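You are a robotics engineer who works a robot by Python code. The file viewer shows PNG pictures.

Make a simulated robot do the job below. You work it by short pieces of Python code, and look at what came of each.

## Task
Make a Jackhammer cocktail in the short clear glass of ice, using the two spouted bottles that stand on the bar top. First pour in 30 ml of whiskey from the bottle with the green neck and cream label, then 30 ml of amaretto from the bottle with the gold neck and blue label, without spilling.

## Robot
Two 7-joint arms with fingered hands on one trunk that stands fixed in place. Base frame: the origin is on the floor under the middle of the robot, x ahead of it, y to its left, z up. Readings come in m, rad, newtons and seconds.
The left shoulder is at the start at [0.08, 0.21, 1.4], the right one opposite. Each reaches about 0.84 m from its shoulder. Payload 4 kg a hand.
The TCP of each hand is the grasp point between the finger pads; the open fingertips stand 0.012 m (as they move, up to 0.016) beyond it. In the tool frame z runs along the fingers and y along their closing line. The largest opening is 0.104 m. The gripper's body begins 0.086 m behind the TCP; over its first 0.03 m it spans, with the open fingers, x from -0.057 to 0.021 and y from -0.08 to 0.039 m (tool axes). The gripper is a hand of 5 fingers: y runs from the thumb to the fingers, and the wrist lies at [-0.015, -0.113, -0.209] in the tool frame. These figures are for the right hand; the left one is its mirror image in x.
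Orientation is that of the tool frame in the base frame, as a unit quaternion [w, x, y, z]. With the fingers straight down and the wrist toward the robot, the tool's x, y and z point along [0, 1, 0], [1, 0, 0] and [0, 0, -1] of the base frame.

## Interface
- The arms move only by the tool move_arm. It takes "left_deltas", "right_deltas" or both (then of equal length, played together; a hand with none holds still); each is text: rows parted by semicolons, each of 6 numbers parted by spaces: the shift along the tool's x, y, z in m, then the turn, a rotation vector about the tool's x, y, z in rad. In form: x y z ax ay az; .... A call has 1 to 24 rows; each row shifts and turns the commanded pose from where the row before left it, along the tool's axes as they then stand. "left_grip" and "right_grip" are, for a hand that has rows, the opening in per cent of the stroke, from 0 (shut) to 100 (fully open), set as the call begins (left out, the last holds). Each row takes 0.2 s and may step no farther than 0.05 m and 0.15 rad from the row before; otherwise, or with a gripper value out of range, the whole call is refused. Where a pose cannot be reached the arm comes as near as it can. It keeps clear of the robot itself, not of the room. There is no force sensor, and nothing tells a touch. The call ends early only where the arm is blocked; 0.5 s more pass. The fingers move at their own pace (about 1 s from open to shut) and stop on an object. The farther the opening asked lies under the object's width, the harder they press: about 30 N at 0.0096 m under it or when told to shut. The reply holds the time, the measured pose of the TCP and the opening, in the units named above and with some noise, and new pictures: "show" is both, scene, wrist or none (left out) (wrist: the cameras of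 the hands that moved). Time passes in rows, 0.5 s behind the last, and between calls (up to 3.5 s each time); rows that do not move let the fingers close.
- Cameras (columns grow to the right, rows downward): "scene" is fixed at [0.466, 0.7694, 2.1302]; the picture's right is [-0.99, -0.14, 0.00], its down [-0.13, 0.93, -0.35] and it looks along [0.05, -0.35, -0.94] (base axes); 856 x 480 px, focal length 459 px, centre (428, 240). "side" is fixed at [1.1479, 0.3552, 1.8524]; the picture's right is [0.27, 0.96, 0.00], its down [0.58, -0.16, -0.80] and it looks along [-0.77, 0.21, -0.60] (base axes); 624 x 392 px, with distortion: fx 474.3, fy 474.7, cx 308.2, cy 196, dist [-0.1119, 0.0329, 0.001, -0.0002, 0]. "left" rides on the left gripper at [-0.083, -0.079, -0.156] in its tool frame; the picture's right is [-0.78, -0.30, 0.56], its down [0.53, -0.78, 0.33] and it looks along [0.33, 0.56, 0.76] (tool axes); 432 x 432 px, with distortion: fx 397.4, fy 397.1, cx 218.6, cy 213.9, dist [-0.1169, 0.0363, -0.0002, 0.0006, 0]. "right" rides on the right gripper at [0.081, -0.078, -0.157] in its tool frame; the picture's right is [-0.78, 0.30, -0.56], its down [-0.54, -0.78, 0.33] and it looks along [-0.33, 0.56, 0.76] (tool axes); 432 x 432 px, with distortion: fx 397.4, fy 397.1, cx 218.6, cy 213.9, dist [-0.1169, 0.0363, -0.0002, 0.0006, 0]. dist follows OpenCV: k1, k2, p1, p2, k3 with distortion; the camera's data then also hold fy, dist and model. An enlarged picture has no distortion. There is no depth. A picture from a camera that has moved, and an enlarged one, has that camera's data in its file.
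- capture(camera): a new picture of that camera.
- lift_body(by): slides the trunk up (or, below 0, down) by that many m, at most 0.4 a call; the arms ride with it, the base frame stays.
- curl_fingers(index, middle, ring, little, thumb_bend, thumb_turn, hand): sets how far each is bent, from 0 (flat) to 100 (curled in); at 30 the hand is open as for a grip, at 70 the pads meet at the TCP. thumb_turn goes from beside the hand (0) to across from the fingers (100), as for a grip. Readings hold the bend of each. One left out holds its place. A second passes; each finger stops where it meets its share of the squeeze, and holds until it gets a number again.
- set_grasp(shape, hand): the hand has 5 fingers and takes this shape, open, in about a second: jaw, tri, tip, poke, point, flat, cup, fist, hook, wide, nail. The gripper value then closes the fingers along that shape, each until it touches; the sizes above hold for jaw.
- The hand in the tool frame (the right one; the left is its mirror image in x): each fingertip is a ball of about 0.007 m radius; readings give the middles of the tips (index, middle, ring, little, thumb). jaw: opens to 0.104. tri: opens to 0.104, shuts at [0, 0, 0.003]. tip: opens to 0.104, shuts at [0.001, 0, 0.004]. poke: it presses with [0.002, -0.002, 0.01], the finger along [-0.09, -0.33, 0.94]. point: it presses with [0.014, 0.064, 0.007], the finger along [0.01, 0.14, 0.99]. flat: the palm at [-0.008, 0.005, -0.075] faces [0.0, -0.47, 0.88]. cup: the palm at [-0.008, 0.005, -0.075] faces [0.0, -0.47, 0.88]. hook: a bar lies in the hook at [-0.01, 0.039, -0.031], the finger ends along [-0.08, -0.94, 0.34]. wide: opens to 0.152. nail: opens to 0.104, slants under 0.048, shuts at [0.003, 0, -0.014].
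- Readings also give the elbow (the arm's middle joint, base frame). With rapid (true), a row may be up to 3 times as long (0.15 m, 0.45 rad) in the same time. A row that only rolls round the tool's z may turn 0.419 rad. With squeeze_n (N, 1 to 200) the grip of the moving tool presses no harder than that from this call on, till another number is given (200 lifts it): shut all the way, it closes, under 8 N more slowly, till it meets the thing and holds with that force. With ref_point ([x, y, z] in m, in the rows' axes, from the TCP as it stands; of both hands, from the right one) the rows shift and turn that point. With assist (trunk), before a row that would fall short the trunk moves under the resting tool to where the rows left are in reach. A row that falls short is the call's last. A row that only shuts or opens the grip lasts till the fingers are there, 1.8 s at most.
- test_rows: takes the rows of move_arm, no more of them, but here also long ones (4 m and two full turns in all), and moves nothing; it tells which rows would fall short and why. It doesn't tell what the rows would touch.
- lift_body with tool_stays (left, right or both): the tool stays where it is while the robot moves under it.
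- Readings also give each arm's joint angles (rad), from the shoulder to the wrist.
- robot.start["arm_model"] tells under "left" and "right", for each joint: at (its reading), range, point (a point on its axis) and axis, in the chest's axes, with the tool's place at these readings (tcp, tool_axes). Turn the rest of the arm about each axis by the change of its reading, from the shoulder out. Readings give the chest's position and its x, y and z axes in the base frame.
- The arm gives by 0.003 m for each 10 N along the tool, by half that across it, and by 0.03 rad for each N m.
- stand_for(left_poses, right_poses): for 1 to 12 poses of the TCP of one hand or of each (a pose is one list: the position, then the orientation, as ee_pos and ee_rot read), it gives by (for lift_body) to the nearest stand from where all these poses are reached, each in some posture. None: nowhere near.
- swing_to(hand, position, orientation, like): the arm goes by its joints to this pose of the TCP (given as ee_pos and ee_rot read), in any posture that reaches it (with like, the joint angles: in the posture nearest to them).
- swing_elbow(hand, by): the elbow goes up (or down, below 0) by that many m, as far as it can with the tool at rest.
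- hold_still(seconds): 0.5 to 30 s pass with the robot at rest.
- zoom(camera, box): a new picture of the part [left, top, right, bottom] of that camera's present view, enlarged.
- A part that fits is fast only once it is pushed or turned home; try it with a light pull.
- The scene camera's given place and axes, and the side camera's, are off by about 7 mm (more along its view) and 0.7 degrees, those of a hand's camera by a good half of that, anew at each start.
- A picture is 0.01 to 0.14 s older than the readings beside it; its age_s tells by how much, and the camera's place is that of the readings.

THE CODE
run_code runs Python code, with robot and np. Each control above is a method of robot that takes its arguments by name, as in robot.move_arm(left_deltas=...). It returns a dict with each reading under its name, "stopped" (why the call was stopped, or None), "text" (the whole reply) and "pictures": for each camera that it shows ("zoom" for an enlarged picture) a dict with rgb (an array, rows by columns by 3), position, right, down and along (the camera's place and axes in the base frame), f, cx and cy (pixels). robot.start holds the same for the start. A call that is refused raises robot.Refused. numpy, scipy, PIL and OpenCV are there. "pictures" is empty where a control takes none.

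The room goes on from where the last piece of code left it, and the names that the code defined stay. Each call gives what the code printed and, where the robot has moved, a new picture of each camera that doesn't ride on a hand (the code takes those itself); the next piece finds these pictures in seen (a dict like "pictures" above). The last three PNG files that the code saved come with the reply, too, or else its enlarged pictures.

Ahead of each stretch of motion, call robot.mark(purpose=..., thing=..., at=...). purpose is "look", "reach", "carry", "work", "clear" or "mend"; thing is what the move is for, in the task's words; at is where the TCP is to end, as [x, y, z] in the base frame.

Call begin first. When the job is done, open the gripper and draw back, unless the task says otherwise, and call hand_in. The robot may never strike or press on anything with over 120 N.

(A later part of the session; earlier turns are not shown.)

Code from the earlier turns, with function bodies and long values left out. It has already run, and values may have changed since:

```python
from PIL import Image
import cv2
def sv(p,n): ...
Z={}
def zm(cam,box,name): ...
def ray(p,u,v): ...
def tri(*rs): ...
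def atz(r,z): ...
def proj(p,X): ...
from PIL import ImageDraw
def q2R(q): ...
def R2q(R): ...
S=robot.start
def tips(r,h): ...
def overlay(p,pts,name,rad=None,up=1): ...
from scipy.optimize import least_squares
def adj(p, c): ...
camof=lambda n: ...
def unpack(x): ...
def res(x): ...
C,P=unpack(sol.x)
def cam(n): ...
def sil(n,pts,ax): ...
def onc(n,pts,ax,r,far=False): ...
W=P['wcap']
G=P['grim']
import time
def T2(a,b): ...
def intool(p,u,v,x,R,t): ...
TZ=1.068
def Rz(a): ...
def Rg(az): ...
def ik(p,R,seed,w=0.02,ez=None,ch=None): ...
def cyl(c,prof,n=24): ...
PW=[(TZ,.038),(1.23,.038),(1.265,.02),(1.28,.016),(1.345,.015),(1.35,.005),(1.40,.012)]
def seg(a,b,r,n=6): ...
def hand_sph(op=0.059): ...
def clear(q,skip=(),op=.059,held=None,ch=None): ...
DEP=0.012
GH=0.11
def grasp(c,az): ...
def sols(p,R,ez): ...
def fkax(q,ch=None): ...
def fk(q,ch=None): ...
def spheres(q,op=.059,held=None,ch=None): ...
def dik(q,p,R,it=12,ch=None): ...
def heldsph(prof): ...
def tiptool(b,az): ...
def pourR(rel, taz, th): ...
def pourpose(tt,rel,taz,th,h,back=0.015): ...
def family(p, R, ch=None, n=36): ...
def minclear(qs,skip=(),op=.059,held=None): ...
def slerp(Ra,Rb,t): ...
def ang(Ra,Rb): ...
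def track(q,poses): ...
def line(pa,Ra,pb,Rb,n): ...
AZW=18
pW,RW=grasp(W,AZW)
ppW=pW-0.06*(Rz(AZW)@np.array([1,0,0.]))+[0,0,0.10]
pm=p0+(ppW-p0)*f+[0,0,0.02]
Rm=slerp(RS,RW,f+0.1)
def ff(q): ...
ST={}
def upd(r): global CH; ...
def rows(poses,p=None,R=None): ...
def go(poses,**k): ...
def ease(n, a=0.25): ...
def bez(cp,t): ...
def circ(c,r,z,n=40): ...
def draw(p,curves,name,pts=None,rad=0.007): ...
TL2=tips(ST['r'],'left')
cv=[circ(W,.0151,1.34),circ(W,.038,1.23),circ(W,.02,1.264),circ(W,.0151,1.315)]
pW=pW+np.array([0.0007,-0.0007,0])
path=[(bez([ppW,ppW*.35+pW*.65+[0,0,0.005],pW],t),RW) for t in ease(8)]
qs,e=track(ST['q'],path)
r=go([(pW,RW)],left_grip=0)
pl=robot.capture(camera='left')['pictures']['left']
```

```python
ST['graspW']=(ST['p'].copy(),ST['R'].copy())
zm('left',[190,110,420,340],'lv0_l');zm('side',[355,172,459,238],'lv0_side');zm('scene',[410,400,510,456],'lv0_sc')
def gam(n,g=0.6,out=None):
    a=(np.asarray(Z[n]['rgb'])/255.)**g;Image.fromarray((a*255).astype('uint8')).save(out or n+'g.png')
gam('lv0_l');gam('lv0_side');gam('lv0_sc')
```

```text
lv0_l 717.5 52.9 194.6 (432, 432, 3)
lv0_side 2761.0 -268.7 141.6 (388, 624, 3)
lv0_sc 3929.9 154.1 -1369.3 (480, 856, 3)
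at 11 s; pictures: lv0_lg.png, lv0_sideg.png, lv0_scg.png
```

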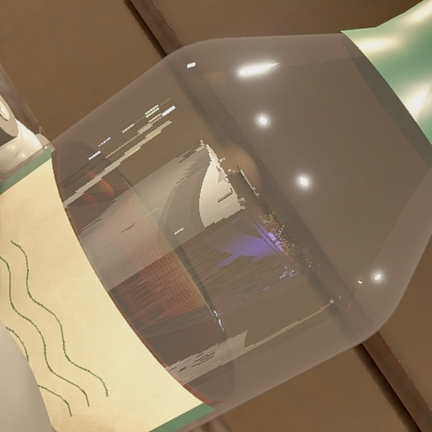

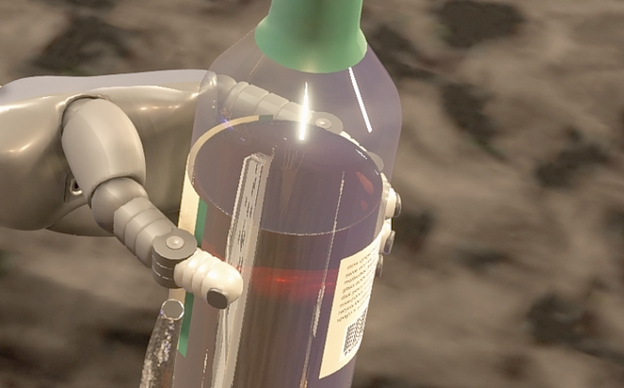

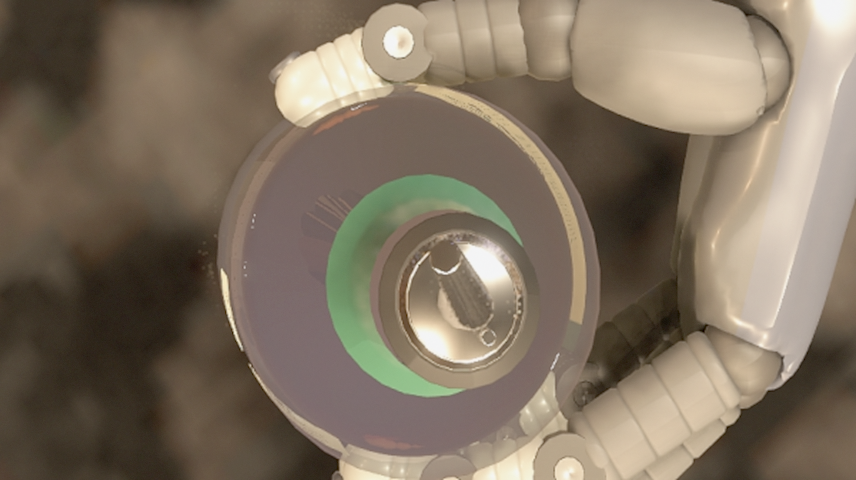

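```python
wt,e1=tri(ray(cam('lv0_sc'),445,258),ray(cam('pg_side'),420,52));print(wt,P['wtip'],e1)
pg,Rgm=ST['graspW']
ttW=Rgm.T@(P['wtip']-pg);axW=Rgm.T@(np.array([W[0],W[1],pg[2]])-pg);print(ttW,axW)
def hprof(th): return np.interp(th,[60,68,75,80,85,90,97,105,125],[.135,.105,.078,.058,.040,.029,.024,.022,.022])
def pp_(tt,rel,taz,th,back=0.018): return pourpose(tt,rel,taz,th,hprof(th),back)
HW=heldsph(PW)
def carry(pa,aza,tt,rel,taz,th1,n,lift=0.05,mid=None):
    pe,Re=pp_(tt,rel,taz,th1);out=[]
    for t in ease(n):
        u=np.clip((t-0.12)/0.88,0,1)
        R=pourR(rel,(aza-rel)+(taz-(aza-rel))*u,th1*u)
        cps=[pa,pa+[0,0,lift*1.6]]+([] if mid is None else [mid])+[pe+[0,0,lift*.7],pe]
        out.append((bez(cps,t),R))
    return out
def heldlow(poses,H):  # lowest point of the bottle (base rim included)
    a=np.linspace(0,2*np.pi,24);rim=np.c_[np.full(24,GH),.039*np.cos(a),-DEP+.039*np.sin(a)]
    return np.array([(p+rim@R.T)[:,2].min()-TZ for p,R in poses]).round(3)
for rel,taz in [(48,-62),(48,-68),(42,-65),(48,-74)]:
    c=carry(pW,AZW,ttW,rel,taz,68,16);qs,e=track(ST['q'],c)
    pr_=[pp_(ttW,rel,taz,th) for th in np.arange(70,116,5)];q2,e2=track(qs[-1],pr_)
    print(rel,taz,round(e,4),round(e2,4),np.round(qs[-1],2),np.round(q2[3],2),np.round(q2[-1],2));print('  ',minclear(qs,('whisky',),.047,HW),minclear(q2,('whisky',),.047,HW),heldlow(c+pr_,HW))
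```

```text
[0.4154 0.7791 1.3982] [0.4155 0.7789 1.3976] [0.0001, 0.0001]
[-0.2203 -0.0069 -0.0101] [ 0.      0.0019 -0.0145]
48 -62 0.0 0.0 [ 0.91  1.19  1.63  1.05  0.24 -1.53 -1.42] [ 0.91  1.16  1.56  1.06  0.29 -1.5  -1.66] [ 0.72  1.21  1.38  1.39  0.31 -1.54 -1.9 ]
   {'straw': (0.01, 'fore'), 'bar': (0.044, 'wrist'), 'caddy': (0.05, 'wrist')} {'caddy': (0.051, 'wrist'), 'straw': (0.009, 'fore'), 'glass': (0.022, 'held'), 'bar': (0.067, 'hand')} [0.004 0.013 0.023 0.031 0.037 0.041 0.043 0.044 0.045 0.044 0.044 0.044 0.043 0.044 0.044 0.044 0.047 0.054 0.062 0.072 0.09  0.115 0.142 0.169 0.198 0.225]
48 -68 0.0001 0.0 [ 1.    1.22  1.6   0.84  0.18 -1.51 -1.43] [ 1.    1.2   1.54  0.85  0.23 -1.49 -1.69] [ 0.78  1.26  1.39  1.24  0.27 -1.57 -1.95]
   {'straw': (0.023, 'fore'), 'bar': (0.044, 'wrist'), 'caddy': (0.068, 'fore')} {'caddy': (0.069, 'fore'), 'straw': (0.023, 'fore'), 'glass': (0.022, 'held'), 'bar': (0.067, 'hand')} [0.004 0.013 0.023 0.031 0.037 0.041 0.043 0.044 0.045 0.044 0.044 0.044 0.043 0.044 0.044 0.044 0.047 0.054 0.062 0.072 0.09  0.115 0.142 0.169 0.198 0.225]
42 -65 0.0001 0.0 [ 0.97  1.24  1.57  0.93  0.1  -1.53 -1.38] [ 0.95  1.21  1.51  0.97  0.15 -1.49 -1.62] [ 0.72  1.25  1.35  1.35  0.18 -1.52 -1.87]
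   {'straw': (0.032, 'fore'), 'bar': (0.044, 'wrist')} {'straw': (0.032, 'fore'), 'glass': (0.022, 'held'), 'bar': (0.069, 'hand')} [0.004 0.013 0.023 0.031 0.037 0.041 0.043 0.044 0.045 0.044 0.044 0.043 0.043 0.044 0.044 0.044 0.047 0.054 0.062 0.072 0.09  0.115 0.142 0.169 0.198 0.225]
48 -74 0.0 0.0 [ 1.11  1.24  1.58  0.6   0.13 -1.47 -1.45] [ 1.11  1.24  1.54  0.61  0.16 -1.45 -1.72] [ 0.85  1.32  1.42  1.07  0.21 -1.58 -2.  ]
   {'straw': (0.032, 'fore'), 'bar': (0.044, 'wrist')} {'straw': (0.032, 'fore'), 'glass': (0.022, 'held'), 'bar': (0.067, 'hand')} [0.004 0.013 0.023 0.031 0.037 0.041 0.043 0.044 0.045 0.044 0.044 0.044 0.043 0.044 0.044 0.044 0.047 0.054 0.062 0.072 0.09  0.115 0.142 0.169 0.198 0.225]
at 11 s; pictures: none, as the robot has not moved
```

```python
RELW,TAZW=45,-68
c=carry(pW,AZW,ttW,RELW,TAZW,68,18);qs,e=track(ST['q'],c);print(e,minclear(qs,('whisky',),.047,HW))
pr_=[pp_(ttW,RELW,TAZW,th) for th in (80,90,100,110)]
print(robot.test_rows(left_deltas=rows(c+pr_))['text'])
robot.mark(purpose='carry',thing='whiskey bottle, to the glass of ice',at=[float(x) for x in c[-1][0]])
r=go(c);print(r['left_bend'])
def box(camn,X,w,h):
    p=S['pictures'][camn];u,v=proj(adj(p,C[camn]),X)[0]
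    if 'dist' in p:
        x,y=(u-p['cx'])/p['f'],(v-p['cy'])/p['f'];r2=x*x+y*y;k=1+p['dist'][0]*r2+p['dist'][1]*r2*r2;u,v=p['cx']+x*k*p['f'],p['cy']+y*k*p['f']
    H,Wd=p['rgb'].shape[:2];l=int(np.clip(u-w/2,0,Wd-w));t=int(np.clip(v-h/2,0,H-h));return [l,t,l+w,t+h]
tip=ST['p']+ST['R']@ttW;print(tip)
zm('scene',box('scene',(tip+G)/2,143,80),'t1_sc');zm('side',box('side',(tip+G)/2,150,94),'t1_side')
draw(cam('t1_sc'),[circ(G,.0405,G[2])],'o1.png',[tip],.003);draw(cam('t1_side'),[circ(G,.0405,G[2])],'o2.png',[tip],.003)
zm('left',[170,90,432,352],'lv1_l');gam('lv1_l')
```

```text
8.515989369505252e-05 {'straw': (0.031, 'fore'), 'bar': (0.044, 'wrist')}
every row is in reach
left fingertips at the last pose, as now bent (base frame): [[0.4, 0.765, 1.277], [0.394, 0.78, 1.283], [0.387, 0.792, 1.292], [0.376, 0.8, 1.307], [0.339, 0.766, 1.228]]
t 16.2 stop None p [0.3673 0.7627 1.1806] err mm [-1.3  0.1 -1.2] rot [-0.002  0.003  0.004] w 0.0565 q [ 1.    1.23  1.57  0.87  0.14 -1.53 -1.4 ] elb [0.2485, 0.4336, 1.3012] chest z 1.4025
[47.0, 46.0, 46.0, 47.0, 53.0, 99.0]
[0.4333 0.57   1.2654]
t1_sc 2748.2 257.4 -173.0 (480, 856, 3)
t1_side 1952.7 308.6 86.6 (388, 624, 3)
lv1_l 626.4 78.9 203.8 (432, 432, 3)
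at 16 s; pictures: scene, side, o2.png, lv1_l.png, lv1_lg.png
```

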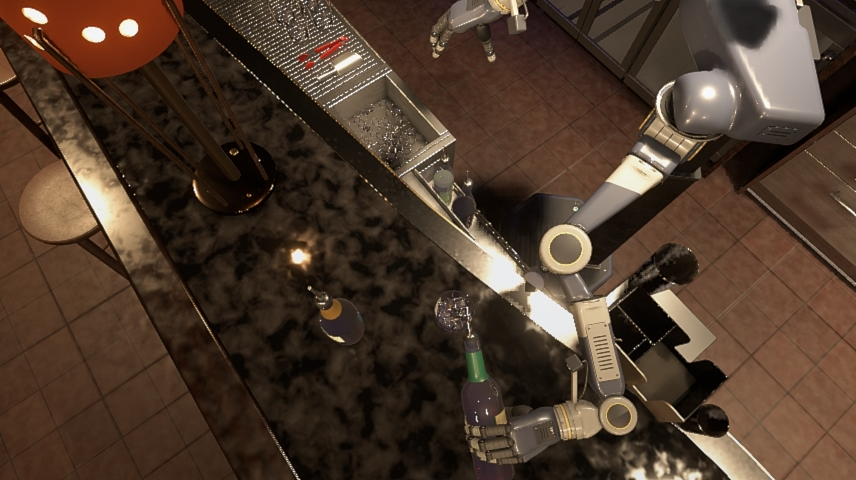

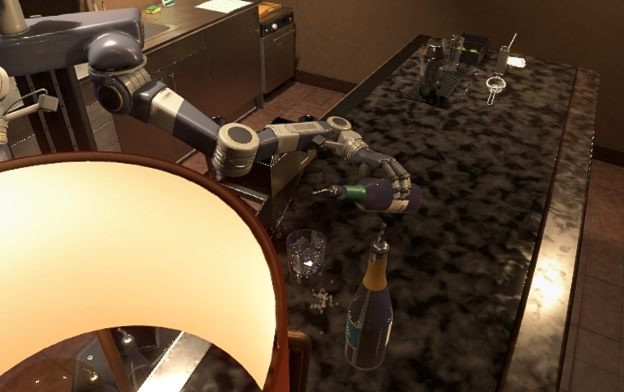

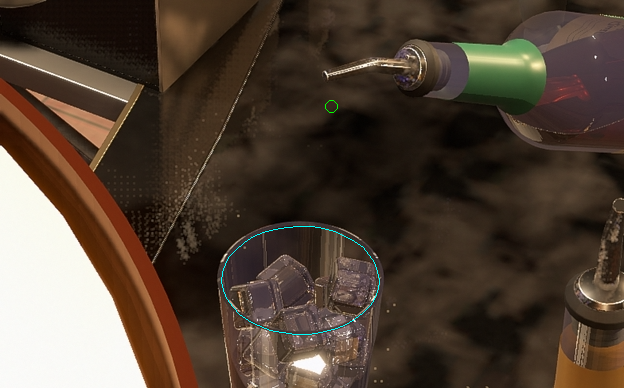

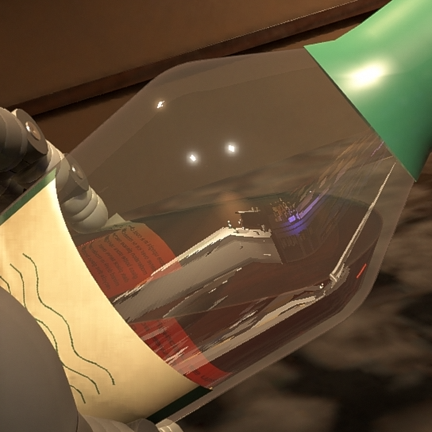

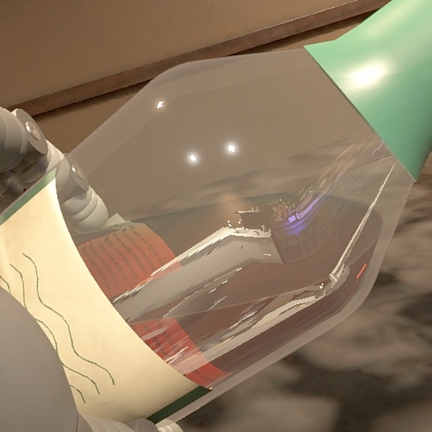

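```python
print(ST['r']['left_fingertips'])
zm('scene',[420,300,560,480],'t2_sc');zm('side',[300,140,440,228],'t2_side');zm('scene',[425,295,545,362],'t3_sc')
gam('t2_sc');gam('t2_side');gam('t3_sc')
```

```text
[[-0.0047, 0.0375, 0.0038], [0.0118, 0.0374, 0.0039], [0.0263, 0.039, -0.0003], [0.0425, 0.0388, -0.0124], [-0.0013, -0.0403, 0.0032]]
t2_sc 1224.3 262.7 -160.0 (480, 856, 3)
t2_side 2074.2 38.6 247.5 (388, 624, 3)
t3_sc 3274.9 21.4 -391.3 (480, 856, 3)
at 16 s; pictures: t2_scg.png, t2_sideg.png, t3_scg.png
```

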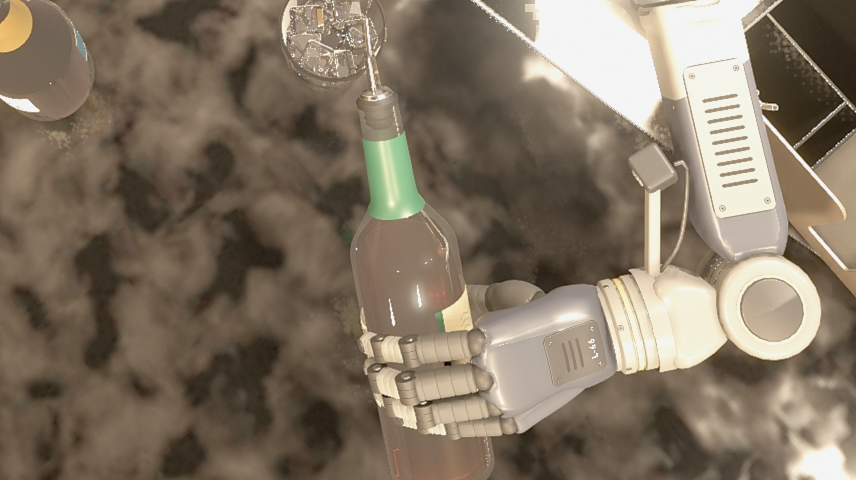

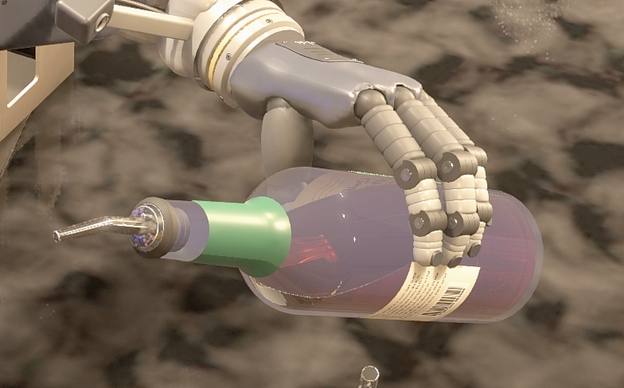

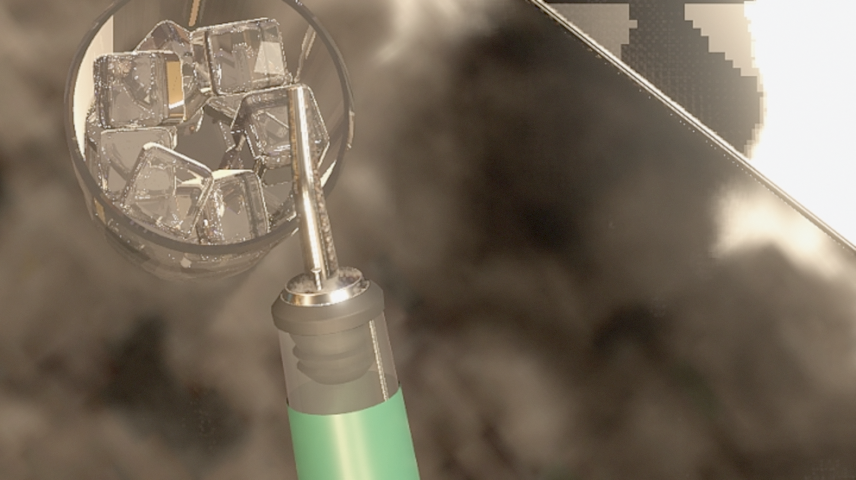

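```python
tipm,e1=tri(ray(cam('t3_sc'),298,89),ray(cam('t2_side'),56,235));capm,e2=tri(ray(cam('t3_sc'),324,285),ray(cam('t2_side'),147,228))
print(tipm,e1,capm,e2)
def fitaxis(capm,sils,r,d0):
    def f(x):
        d=d0+np.cross(x,d0);d/=np.linalg.norm(d);o_=[]
        for n,u,v in sils:
            o,dd=ray(cam(n),u,v);nn=np.cross(dd,d);nn/=np.linalg.norm(nn);o_.append(abs((o-capm)@nn)-r)
        return np.r_[np.array(o_)*1000,x*.01]
    s=least_squares(f,np.zeros(3));d=d0+np.cross(s.x,d0);return d/np.linalg.norm(d),np.round(s.fun[:-3],1)
d,rs=fitaxis(capm,[('t2_side',330,168),('t2_side',330,313),('t2_side',480,322),('t2_sc',352,260),('t2_sc',389,478),('t2_sc',460,250),('t2_sc',494,455)],.038,-ST['R'][:,0])
print('axis',d,rs,'tilt',np.degrees(np.arccos(d[2])),'az',np.degrees(np.arctan2(d[1],d[0])))
Rt=ST['R'].T
dt=Rt@d;ct=Rt@(capm-ST['p']);print('tool axis',dt,'cap',ct,'tip',Rt@(tipm-ST['p']),'was',ttW,'at grip',ct-dt*ct[0]/dt[0],'was',axW)
print('base low',(capm-d*(W[2]-TZ))[2]-.038*np.sqrt(1-d[2]**2)-TZ)
```

```text
[0.4217 0.5695 1.2764] [0.0001, 0.0001] [0.4088 0.6174 1.2622] [0.0008, 0.0008]
axis [ 0.3027 -0.8414  0.4477] [ 0.  -1.   0.6 -1.1  1.1  1.4  0.1] tilt 63.406441800947185 az -70.21544072529902
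tool axis [-0.9961  0.0284 -0.0841] cap [-0.1698  0.0017 -0.0254] tip [-0.2207 -0.0065 -0.0261] was [-0.2203 -0.0069 -0.0101] at grip [ 0.     -0.0031 -0.0111] was [ 0.      0.0019 -0.0145]
base low 0.03593937373224243
at 16 s; pictures: none, as the robot has not moved
```

```python
r=robot.hold_still(seconds=1.5);upd(r);print(r['left_bend'],r['left_fingertips'])
zm('left',[170,90,432,352],'lv2_l');zm('side',[300,140,440,228],'t4_side');zm('scene',[425,295,545,362],'t4_sc')
def shift(a,b,bx):
    l,t,r_,b_=bx;g=lambda n:cv2.cvtColor(np.ascontiguousarray(Z[n]['rgb']),cv2.COLOR_RGB2GRAY).astype(np.float32)
    A_,B_=g(a),g(b);M=np.array([[1,0,l],[0,1,t]],np.float32)
    cc,M=cv2.findTransformECC(A_[t:b_,l:r_],B_,M,cv2.MOTION_TRANSLATION,(3,100,1e-5));return round(cc,3),M[:,2]-(l,t)
print(shift('lv1_l','lv2_l',(290,5,430,150)),shift('t2_side','t4_side',(110,185,300,285)),shift('t3_sc','t4_sc',(265,255,410,430)))
gam('lv2_l')
```

```text
t 17.7 stop None p [0.3673 0.7628 1.1803] err mm [-1.3  0.2 -1.5] rot [-0.005  0.006  0.001] w 0.0565 q [ 1.    1.23  1.57  0.87  0.14 -1.53 -1.4 ] elb [0.2513, 0.4366, 1.3001] chest z 1.4025
[47.0, 46.0, 46.0, 47.0, 53.0, 99.0] [[-0.0047, 0.0375, 0.0038], [0.0118, 0.0374, 0.0039], [0.0284, 0.0397, 0.0005], [0.0425, 0.0388, -0.0124], [-0.0013, -0.0403, 0.0032]]
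lv2_l 626.4 78.9 203.8 (432, 432, 3)
t4_side 2074.2 38.6 247.5 (388, 624, 3)
t4_sc 3274.9 21.4 -391.3 (480, 856, 3)
(0.999, array([0.1515, 0.5261])) (0.998, array([-0.1727,  0.1938])) (0.997, array([0.6436, 0.3691]))
at 18 s; pictures: scene, side, t4_side.png, t4_sc.png, lv2_lg.png
```

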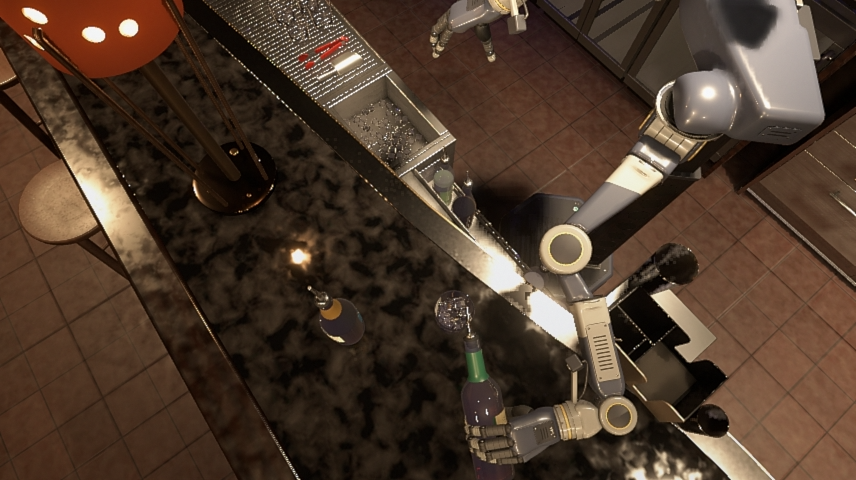

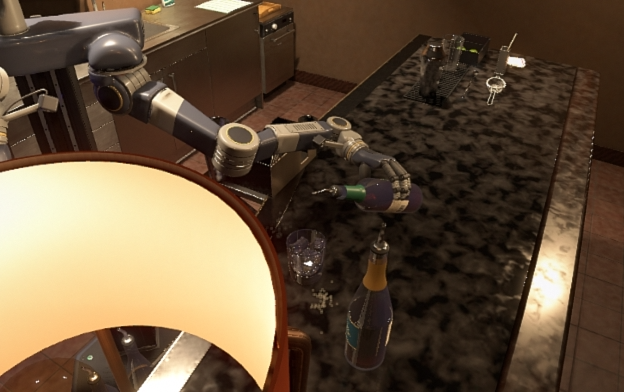

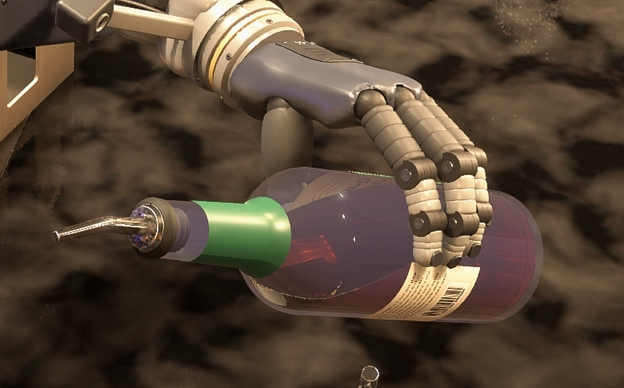

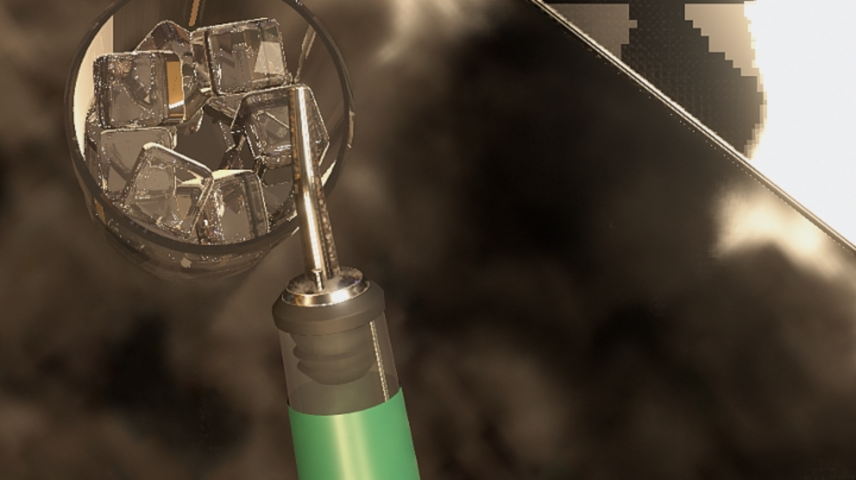

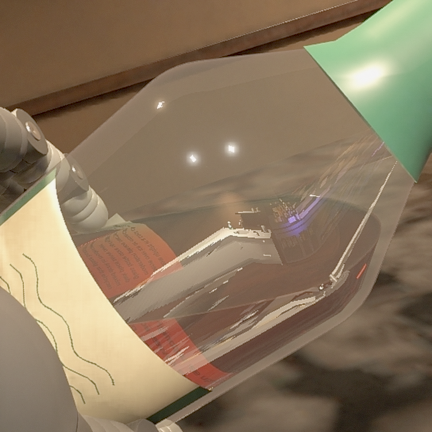

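```python
preW=(ST['cp'].copy(),ST['cR'].copy())
ttW2=np.array([-0.2207,-0.0065,-0.0245])
def hp2(th): return np.interp(th,[63,68.5,76.5,84.5,92.5,100,125],[.115,.098,.070,.044,.032,.029,.027])
def pw(th):
    a=np.clip((th-68)/14,0,1);tt=ttW*(1-a)+ttW2*a
    h=hprof(68)*(1-a)+hp2(th-4.6)*a if a<1 else hp2(th-4.6)
    if a<1: h=np.interp(th,[68,82],[hprof(68),hp2(77.4)])
    return pourpose(tt,RELW,TAZW,th,h,0.018+.002*a)
INW=[pw(t) for t in (73,81,89,97,104.5,110)];OUTW=[pw(t) for t in (104,96,88,80,73)]+[preW]
HW2=HW.copy();HW2[:,2]=-0.011+HW2[:,0]*0.084;HW2[:,1]=-.003-HW2[:,0]*.028
qs,e=track(ST['q'],INW+OUTW);print(e,minclear(qs,('whisky',),.04,HW2));print(np.round(np.abs(np.diff(np.r_[[ST['q']],qs],axis=0)).max(1),2));print(rows(INW+OUTW))
print(robot.test_rows(left_deltas=rows(INW+OUTW))['text'])
def refs(k):
    zm('left',[170,90,432,352],k+'_l');zm('left',[300,180,420,300],k+'n_l');zm('left',[190,200,310,320],k+'m_l')
    zm('side',[340,160,444,226],k+'b_side');zm('side',[300,140,440,228],k+'_side');zm('side',[256,222,360,288],k+'g_side');zm('scene',[415,290,495,335],k+'g_sc');zm('scene',[425,375,545,442],k+'b_sc')
refs('w0')
gam('w0n_l');gam('w0b_side');gam('w0g_side')
```

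```text
1.696378178026143e-05 {'straw': (0.031, 'fore'), 'glass': (0.031, 'held')}
[0.08 0.11 0.11 0.09 0.1  0.08 0.08 0.11 0.09 0.11 0.1  0.07]
0.00557 0.00477 0.00025 -0.00000 0.06171 0.06171; 0.00719 0.00715 0.00087 0.00000 0.09873 0.09873; 0.00378 0.00401 -0.00301 0.00000 0.09873 0.09873; -0.00016 0.01320 -0.01320 0.00000 0.09873 0.09873; -0.00061 0.01826 -0.01826 -0.00000 0.09256 0.09256; 0.00009 0.01468 -0.01468 0.00000 0.06788 0.06788; -0.00231 -0.01582 0.01582 0.00000 -0.07405 -0.07405; -0.00285 -0.01861 0.01861 0.00000 -0.09873 -0.09873; -0.00246 -0.01184 0.01184 -0.00000 -0.09873 -0.09873; -0.00492 -0.00398 0.00197 0.00000 -0.09873 -0.09873; -0.00686 -0.00568 -0.00134 -0.00000 -0.08639 -0.08639; -0.00582 -0.00442 -0.00060 0.00000 -0.06171 -0.06171
every row is in reach
left fingertips at the last pose, as now bent (base frame): [[0.394, 0.777, 1.205], [0.389, 0.791, 1.2], [0.381, 0.806, 1.196], [0.366, 0.819, 1.199], [0.349, 0.741, 1.154]]
w0_l 626.4 78.9 203.8 (432, 432, 3)
w0n_l 1356.8 -279.5 123.1 (432, 432, 3)
w0m_l 1410.6 102.7 49.4 (432, 432, 3)
w0b_side 2768.2 -181.3 212.0 (388, 624, 3)
w0_side 2074.2 38.6 247.5 (388, 624, 3)
w0g_side 2775.4 313.2 -152.1 (388, 624, 3)
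w0g_sc 4897.1 140.0 -533.3 (480, 856, 3)
w0b_sc 3274.9 21.4 -962.0 (480, 856, 3)
at 18 s; pictures: scene, side, w0n_lg.png, w0b_sideg.png, w0g_sideg.png
```

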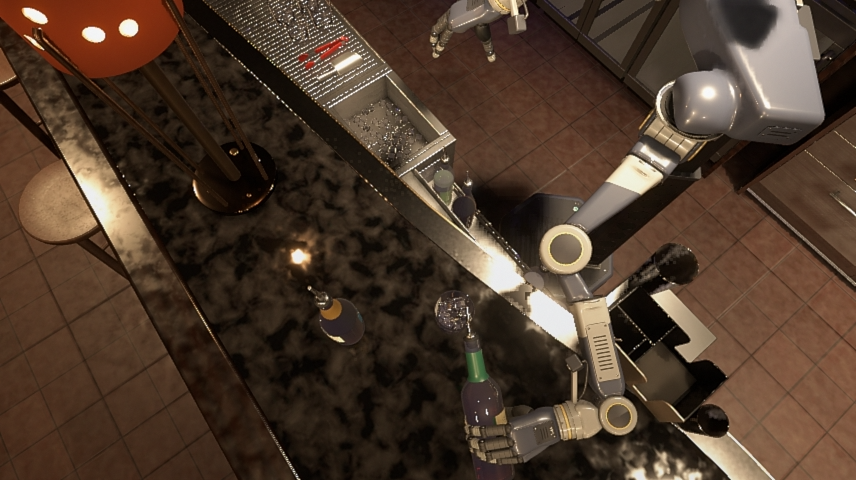

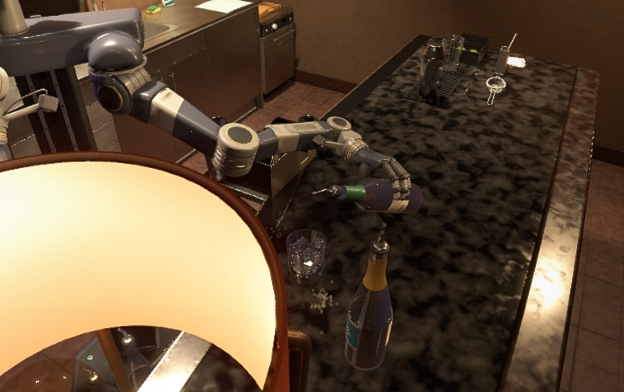

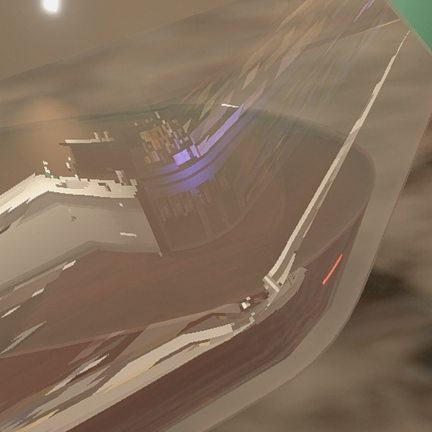

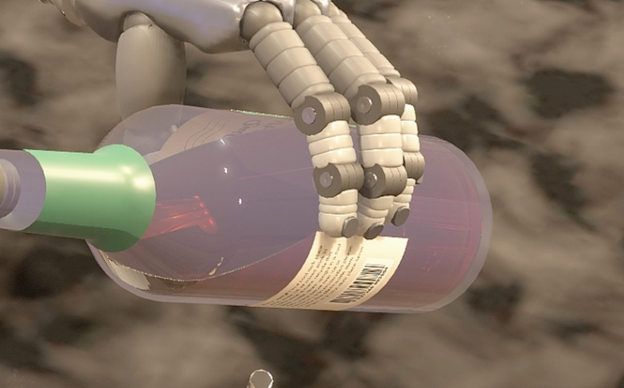

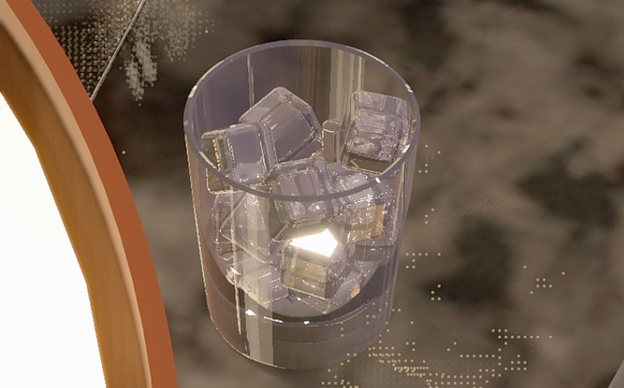

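```python
robot.mark(purpose='work',thing='pour whiskey into the glass of ice',at=[float(x) for x in INW[-1][0]])
bs=box('side',G+[0,0.01,0],124,78);bc=box('scene',G+[0,0.02,0.02],107,60)
t0=time.time()
try:
    r1=go(INW)
    Z['p1_side']=robot.zoom(camera='side',box=bs)['pictures']['zoom'];Z['p1_sc']=robot.zoom(camera='scene',box=bc)['pictures']['zoom']
finally:
    r2=go(OUTW)
print('wall',time.time()-t0,r1['left_bend'],r2['left_bend'])
refs('w1')
gam('w1n_l');gam('p1_side',.7);gam('p1_sc',.7)
```

```text
t 20.0 stop None p [0.3755 0.7742 1.2532] err mm [ 1.6 -1.7 -0.2] rot [-0.003  0.005  0.003] w 0.0565 q [ 0.82  1.27  1.4   1.16  0.21 -1.52 -1.88] elb [0.2876, 0.4043, 1.3075] chest z 1.3999
t 22.2 stop None p [0.3691 0.7625 1.1826] err mm [ 0.5 -0.1  0.8] rot [-0.002 -0.004 -0.006] w 0.0564 q [ 1.    1.24  1.57  0.86  0.13 -1.54 -1.4 ] elb [0.2466, 0.4372, 1.3041] chest z 1.4015
wall 18.035745859146118 [47.0, 47.0, 46.0, 48.0, 53.0, 100.0] [47.0, 47.0, 46.0, 48.0, 53.0, 99.0]
w1_l 626.4 78.9 203.8 (432, 432, 3)
w1n_l 1356.8 -279.5 123.1 (432, 432, 3)
w1m_l 1410.6 102.7 49.4 (432, 432, 3)
w1b_side 2768.2 -181.3 212.0 (388, 624, 3)
w1_side 2074.2 38.6 247.5 (388, 624, 3)
w1g_side 2775.4 313.2 -152.1 (388, 624, 3)
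w1g_sc 4897.1 140.0 -533.3 (480, 856, 3)
w1b_sc 3274.9 21.4 -962.0 (480, 856, 3)
at 24 s; pictures: scene, side, w1n_lg.png, p1_sideg.png, p1_scg.png
```

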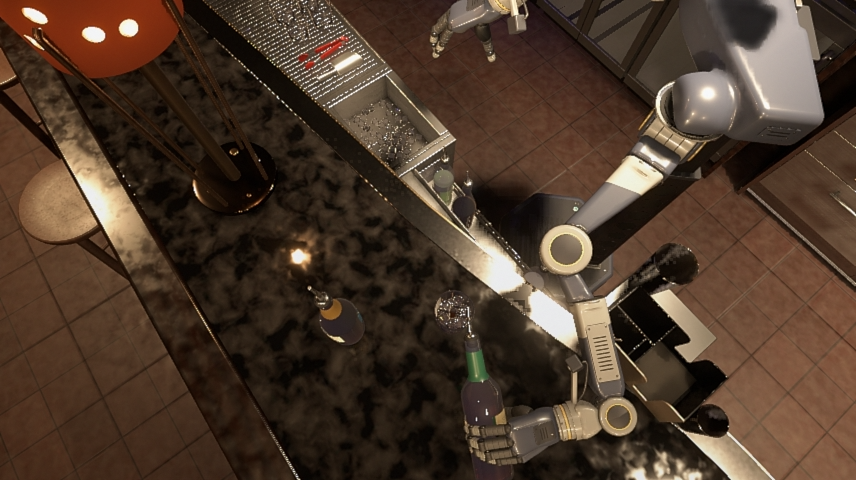

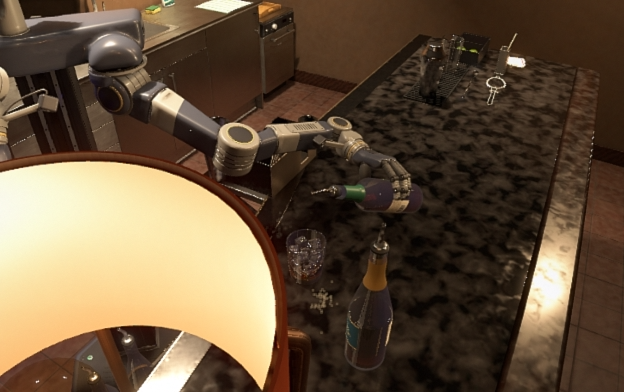

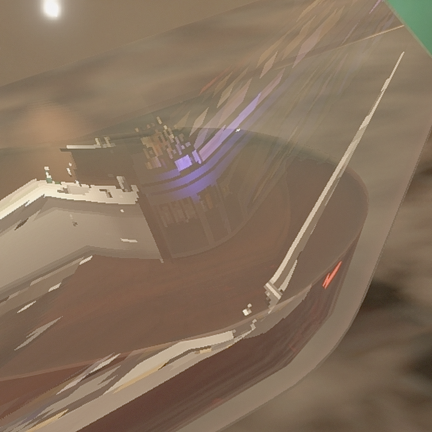

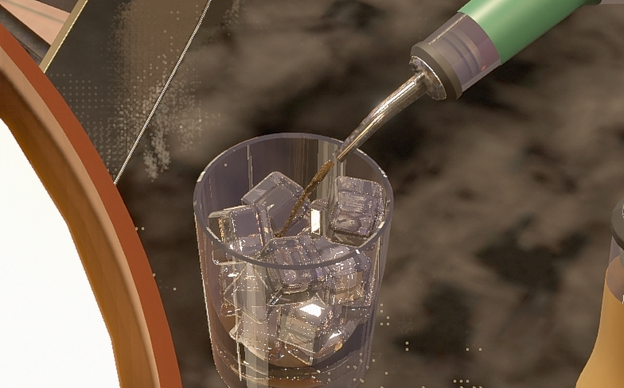

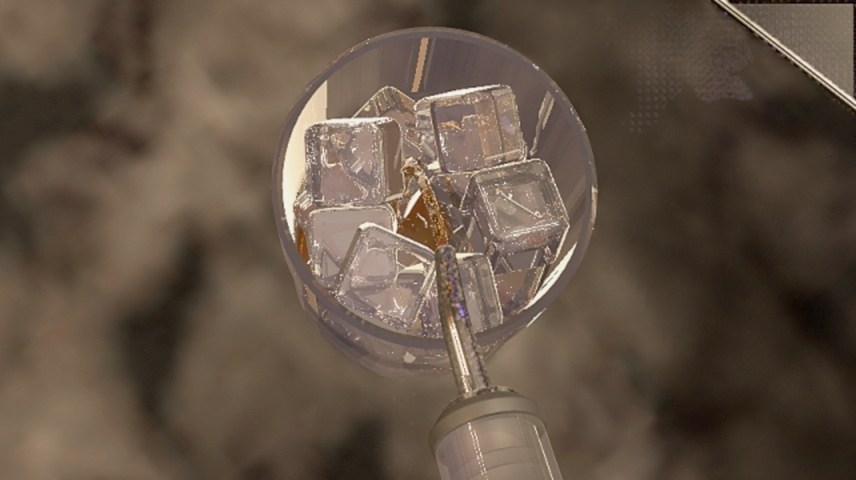

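```python
print(r1['text'][:200]);print(r2['text'][:200]); print({k:Z[k].get('age_s') for k in ('p1_side','p1_sc','w1_l')})
refs('w2')
def pair(a,b,name,g=.6,up=1,crop=None,vert=False):
    ims=[]
    for n in (a,b):
        x=np.asarray(Z[n]['rgb'])
        if crop: x=x[crop[1]:crop[3],crop[0]:crop[2]]
        x=((x/255.)**g*255).astype('uint8');ims.append(cv2.resize(x,None,fx=up,fy=up,interpolation=cv2.INTER_CUBIC))
    Image.fromarray(np.concatenate(ims,0 if vert else 1)).save(name)
pair('w0g_side','w2g_side','o1.png',up=2,crop=(170,150,440,388))
pair('w0b_side','w2b_side','o2.png',up=2,crop=(70,90,370,330))
pair('w0_l','w2_l','o3.png',up=2,crop=(50,130,432,420),vert=True)
```

```text
time: 20.0
left_ee_pos: [0.3755, 0.7742, 1.2532]
left_ee_rot: [0.076, 0.564, 0.719, 0.4]
left_gripper_width: 0.0565
left_shape: jaw
left_bend: [47.0, 47.0, 46.0, 48.0, 53.0, 100.0]
left_fingertips: [[
time: 22.2
left_ee_pos: [0.3691, 0.7625, 1.1826]
left_ee_rot: [0.359, 0.448, 0.791, 0.212]
left_gripper_width: 0.0564
left_shape: jaw
left_bend: [47.0, 47.0, 46.0, 48.0, 53.0, 99.0]
left_fingertips: [
{'p1_side': 0.024, 'p1_sc': 0.043, 'w1_l': 0.021}
w2_l 626.4 78.9 203.8 (432, 432, 3)
w2n_l 1356.8 -279.5 123.1 (432, 432, 3)
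w2m_l 1410.6 102.7 49.4 (432, 432, 3)
w2b_side 2768.2 -181.3 212.0 (388, 624, 3)
w2_side 2074.2 38.6 247.5 (388, 624, 3)
w2g_side 2775.4 313.2 -152.1 (388, 624, 3)
w2g_sc 4897.1 140.0 -533.3 (480, 856, 3)
w2b_sc 3274.9 21.4 -962.0 (480, 856, 3)
at 25 s; pictures: o1.png, o2.png, o3.png
```

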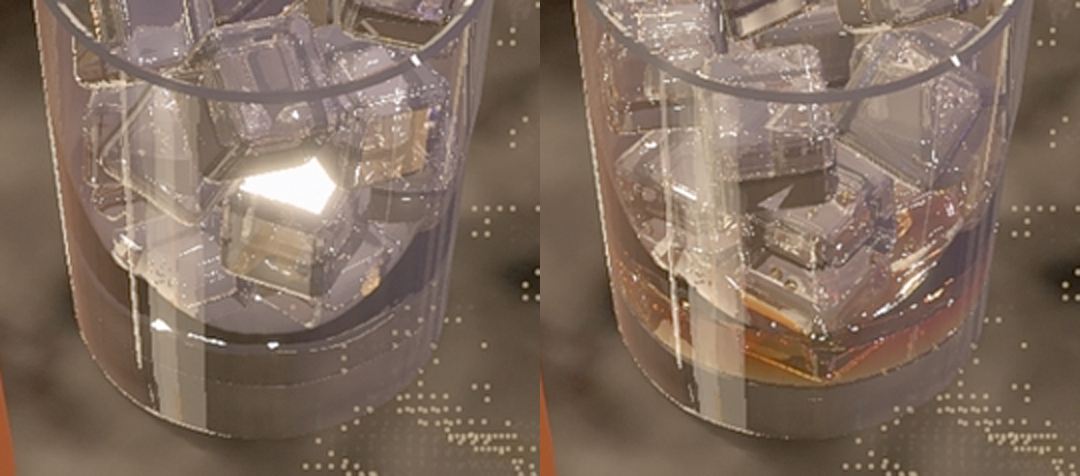

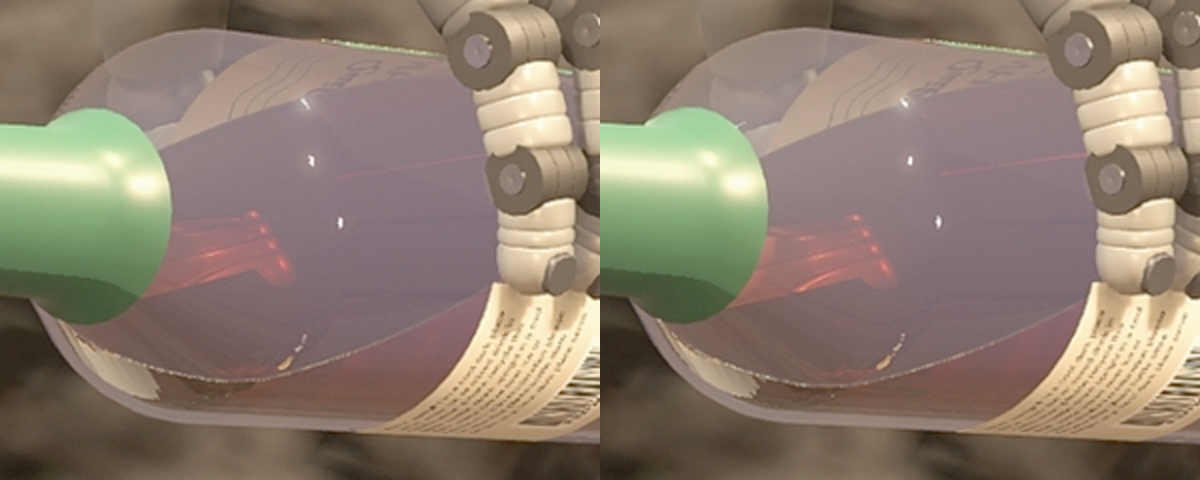

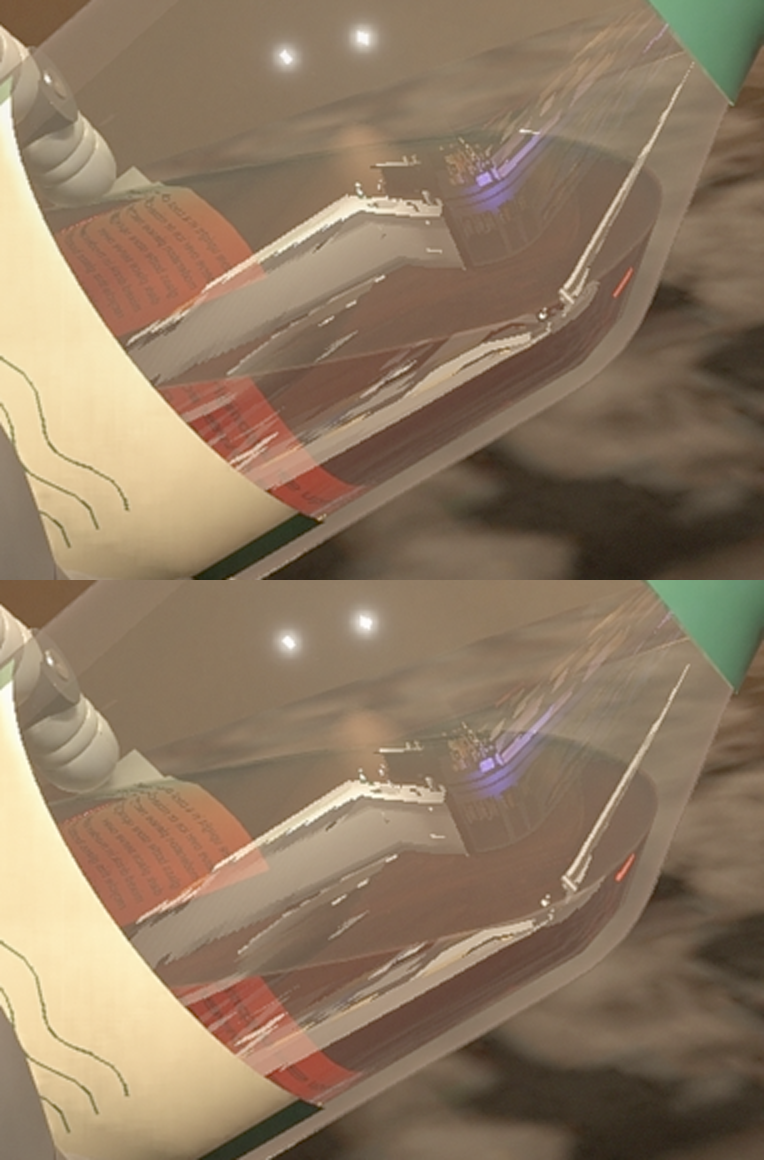

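```python
def show(n,name,g=.6,up=2,crop=None,grid=20,curves=(),pts=()):
    x=np.asarray(Z[n]['rgb']);l,t=0,0
    if crop: x=x[crop[1]:crop[3],crop[0]:crop[2]];l,t=crop[:2]
    x=x.astype(float);x=((x/255.)**g*255).astype('uint8');x=cv2.resize(x,None,fx=up,fy=up,interpolation=cv2.INTER_CUBIC)
    im=Image.fromarray(x);d=ImageDraw.Draw(im)
    if grid:
        for u in range((l//grid+1)*grid,l+x.shape[1]//up,grid): d.line([((u-l)*up,0),((u-l)*up,5)],fill=(255,255,0));d.text(((u-l)*up-8,6),str(u),fill=(255,255,0))
        for v in range((t//grid+1)*grid,t+x.shape[0]//up,grid): d.line([(0,(v-t)*up),(5,(v-t)*up)],fill=(255,255,0));d.text((7,(v-t)*up-5),str(v),fill=(255,255,0))
    for c in curves:
        for u,v in c: d.point(((u+.5-l)*up,(v+.5-t)*up),fill=(0,255,255))
    for u,v in pts: d.ellipse([(u+.5-l)*up-1.5,(v+.5-t)*up-1.5,(u+.5-l)*up+1.5,(v+.5-t)*up+1.5],fill=(255,0,255))
    im.save(name)
show('w0_l','o1.png');show('w2_l','o2.png');show('lv0_side','o3.png',crop=(150,0,450,388))
```

```text
at 25 s; pictures: o1.png, o2.png, o3.png
```

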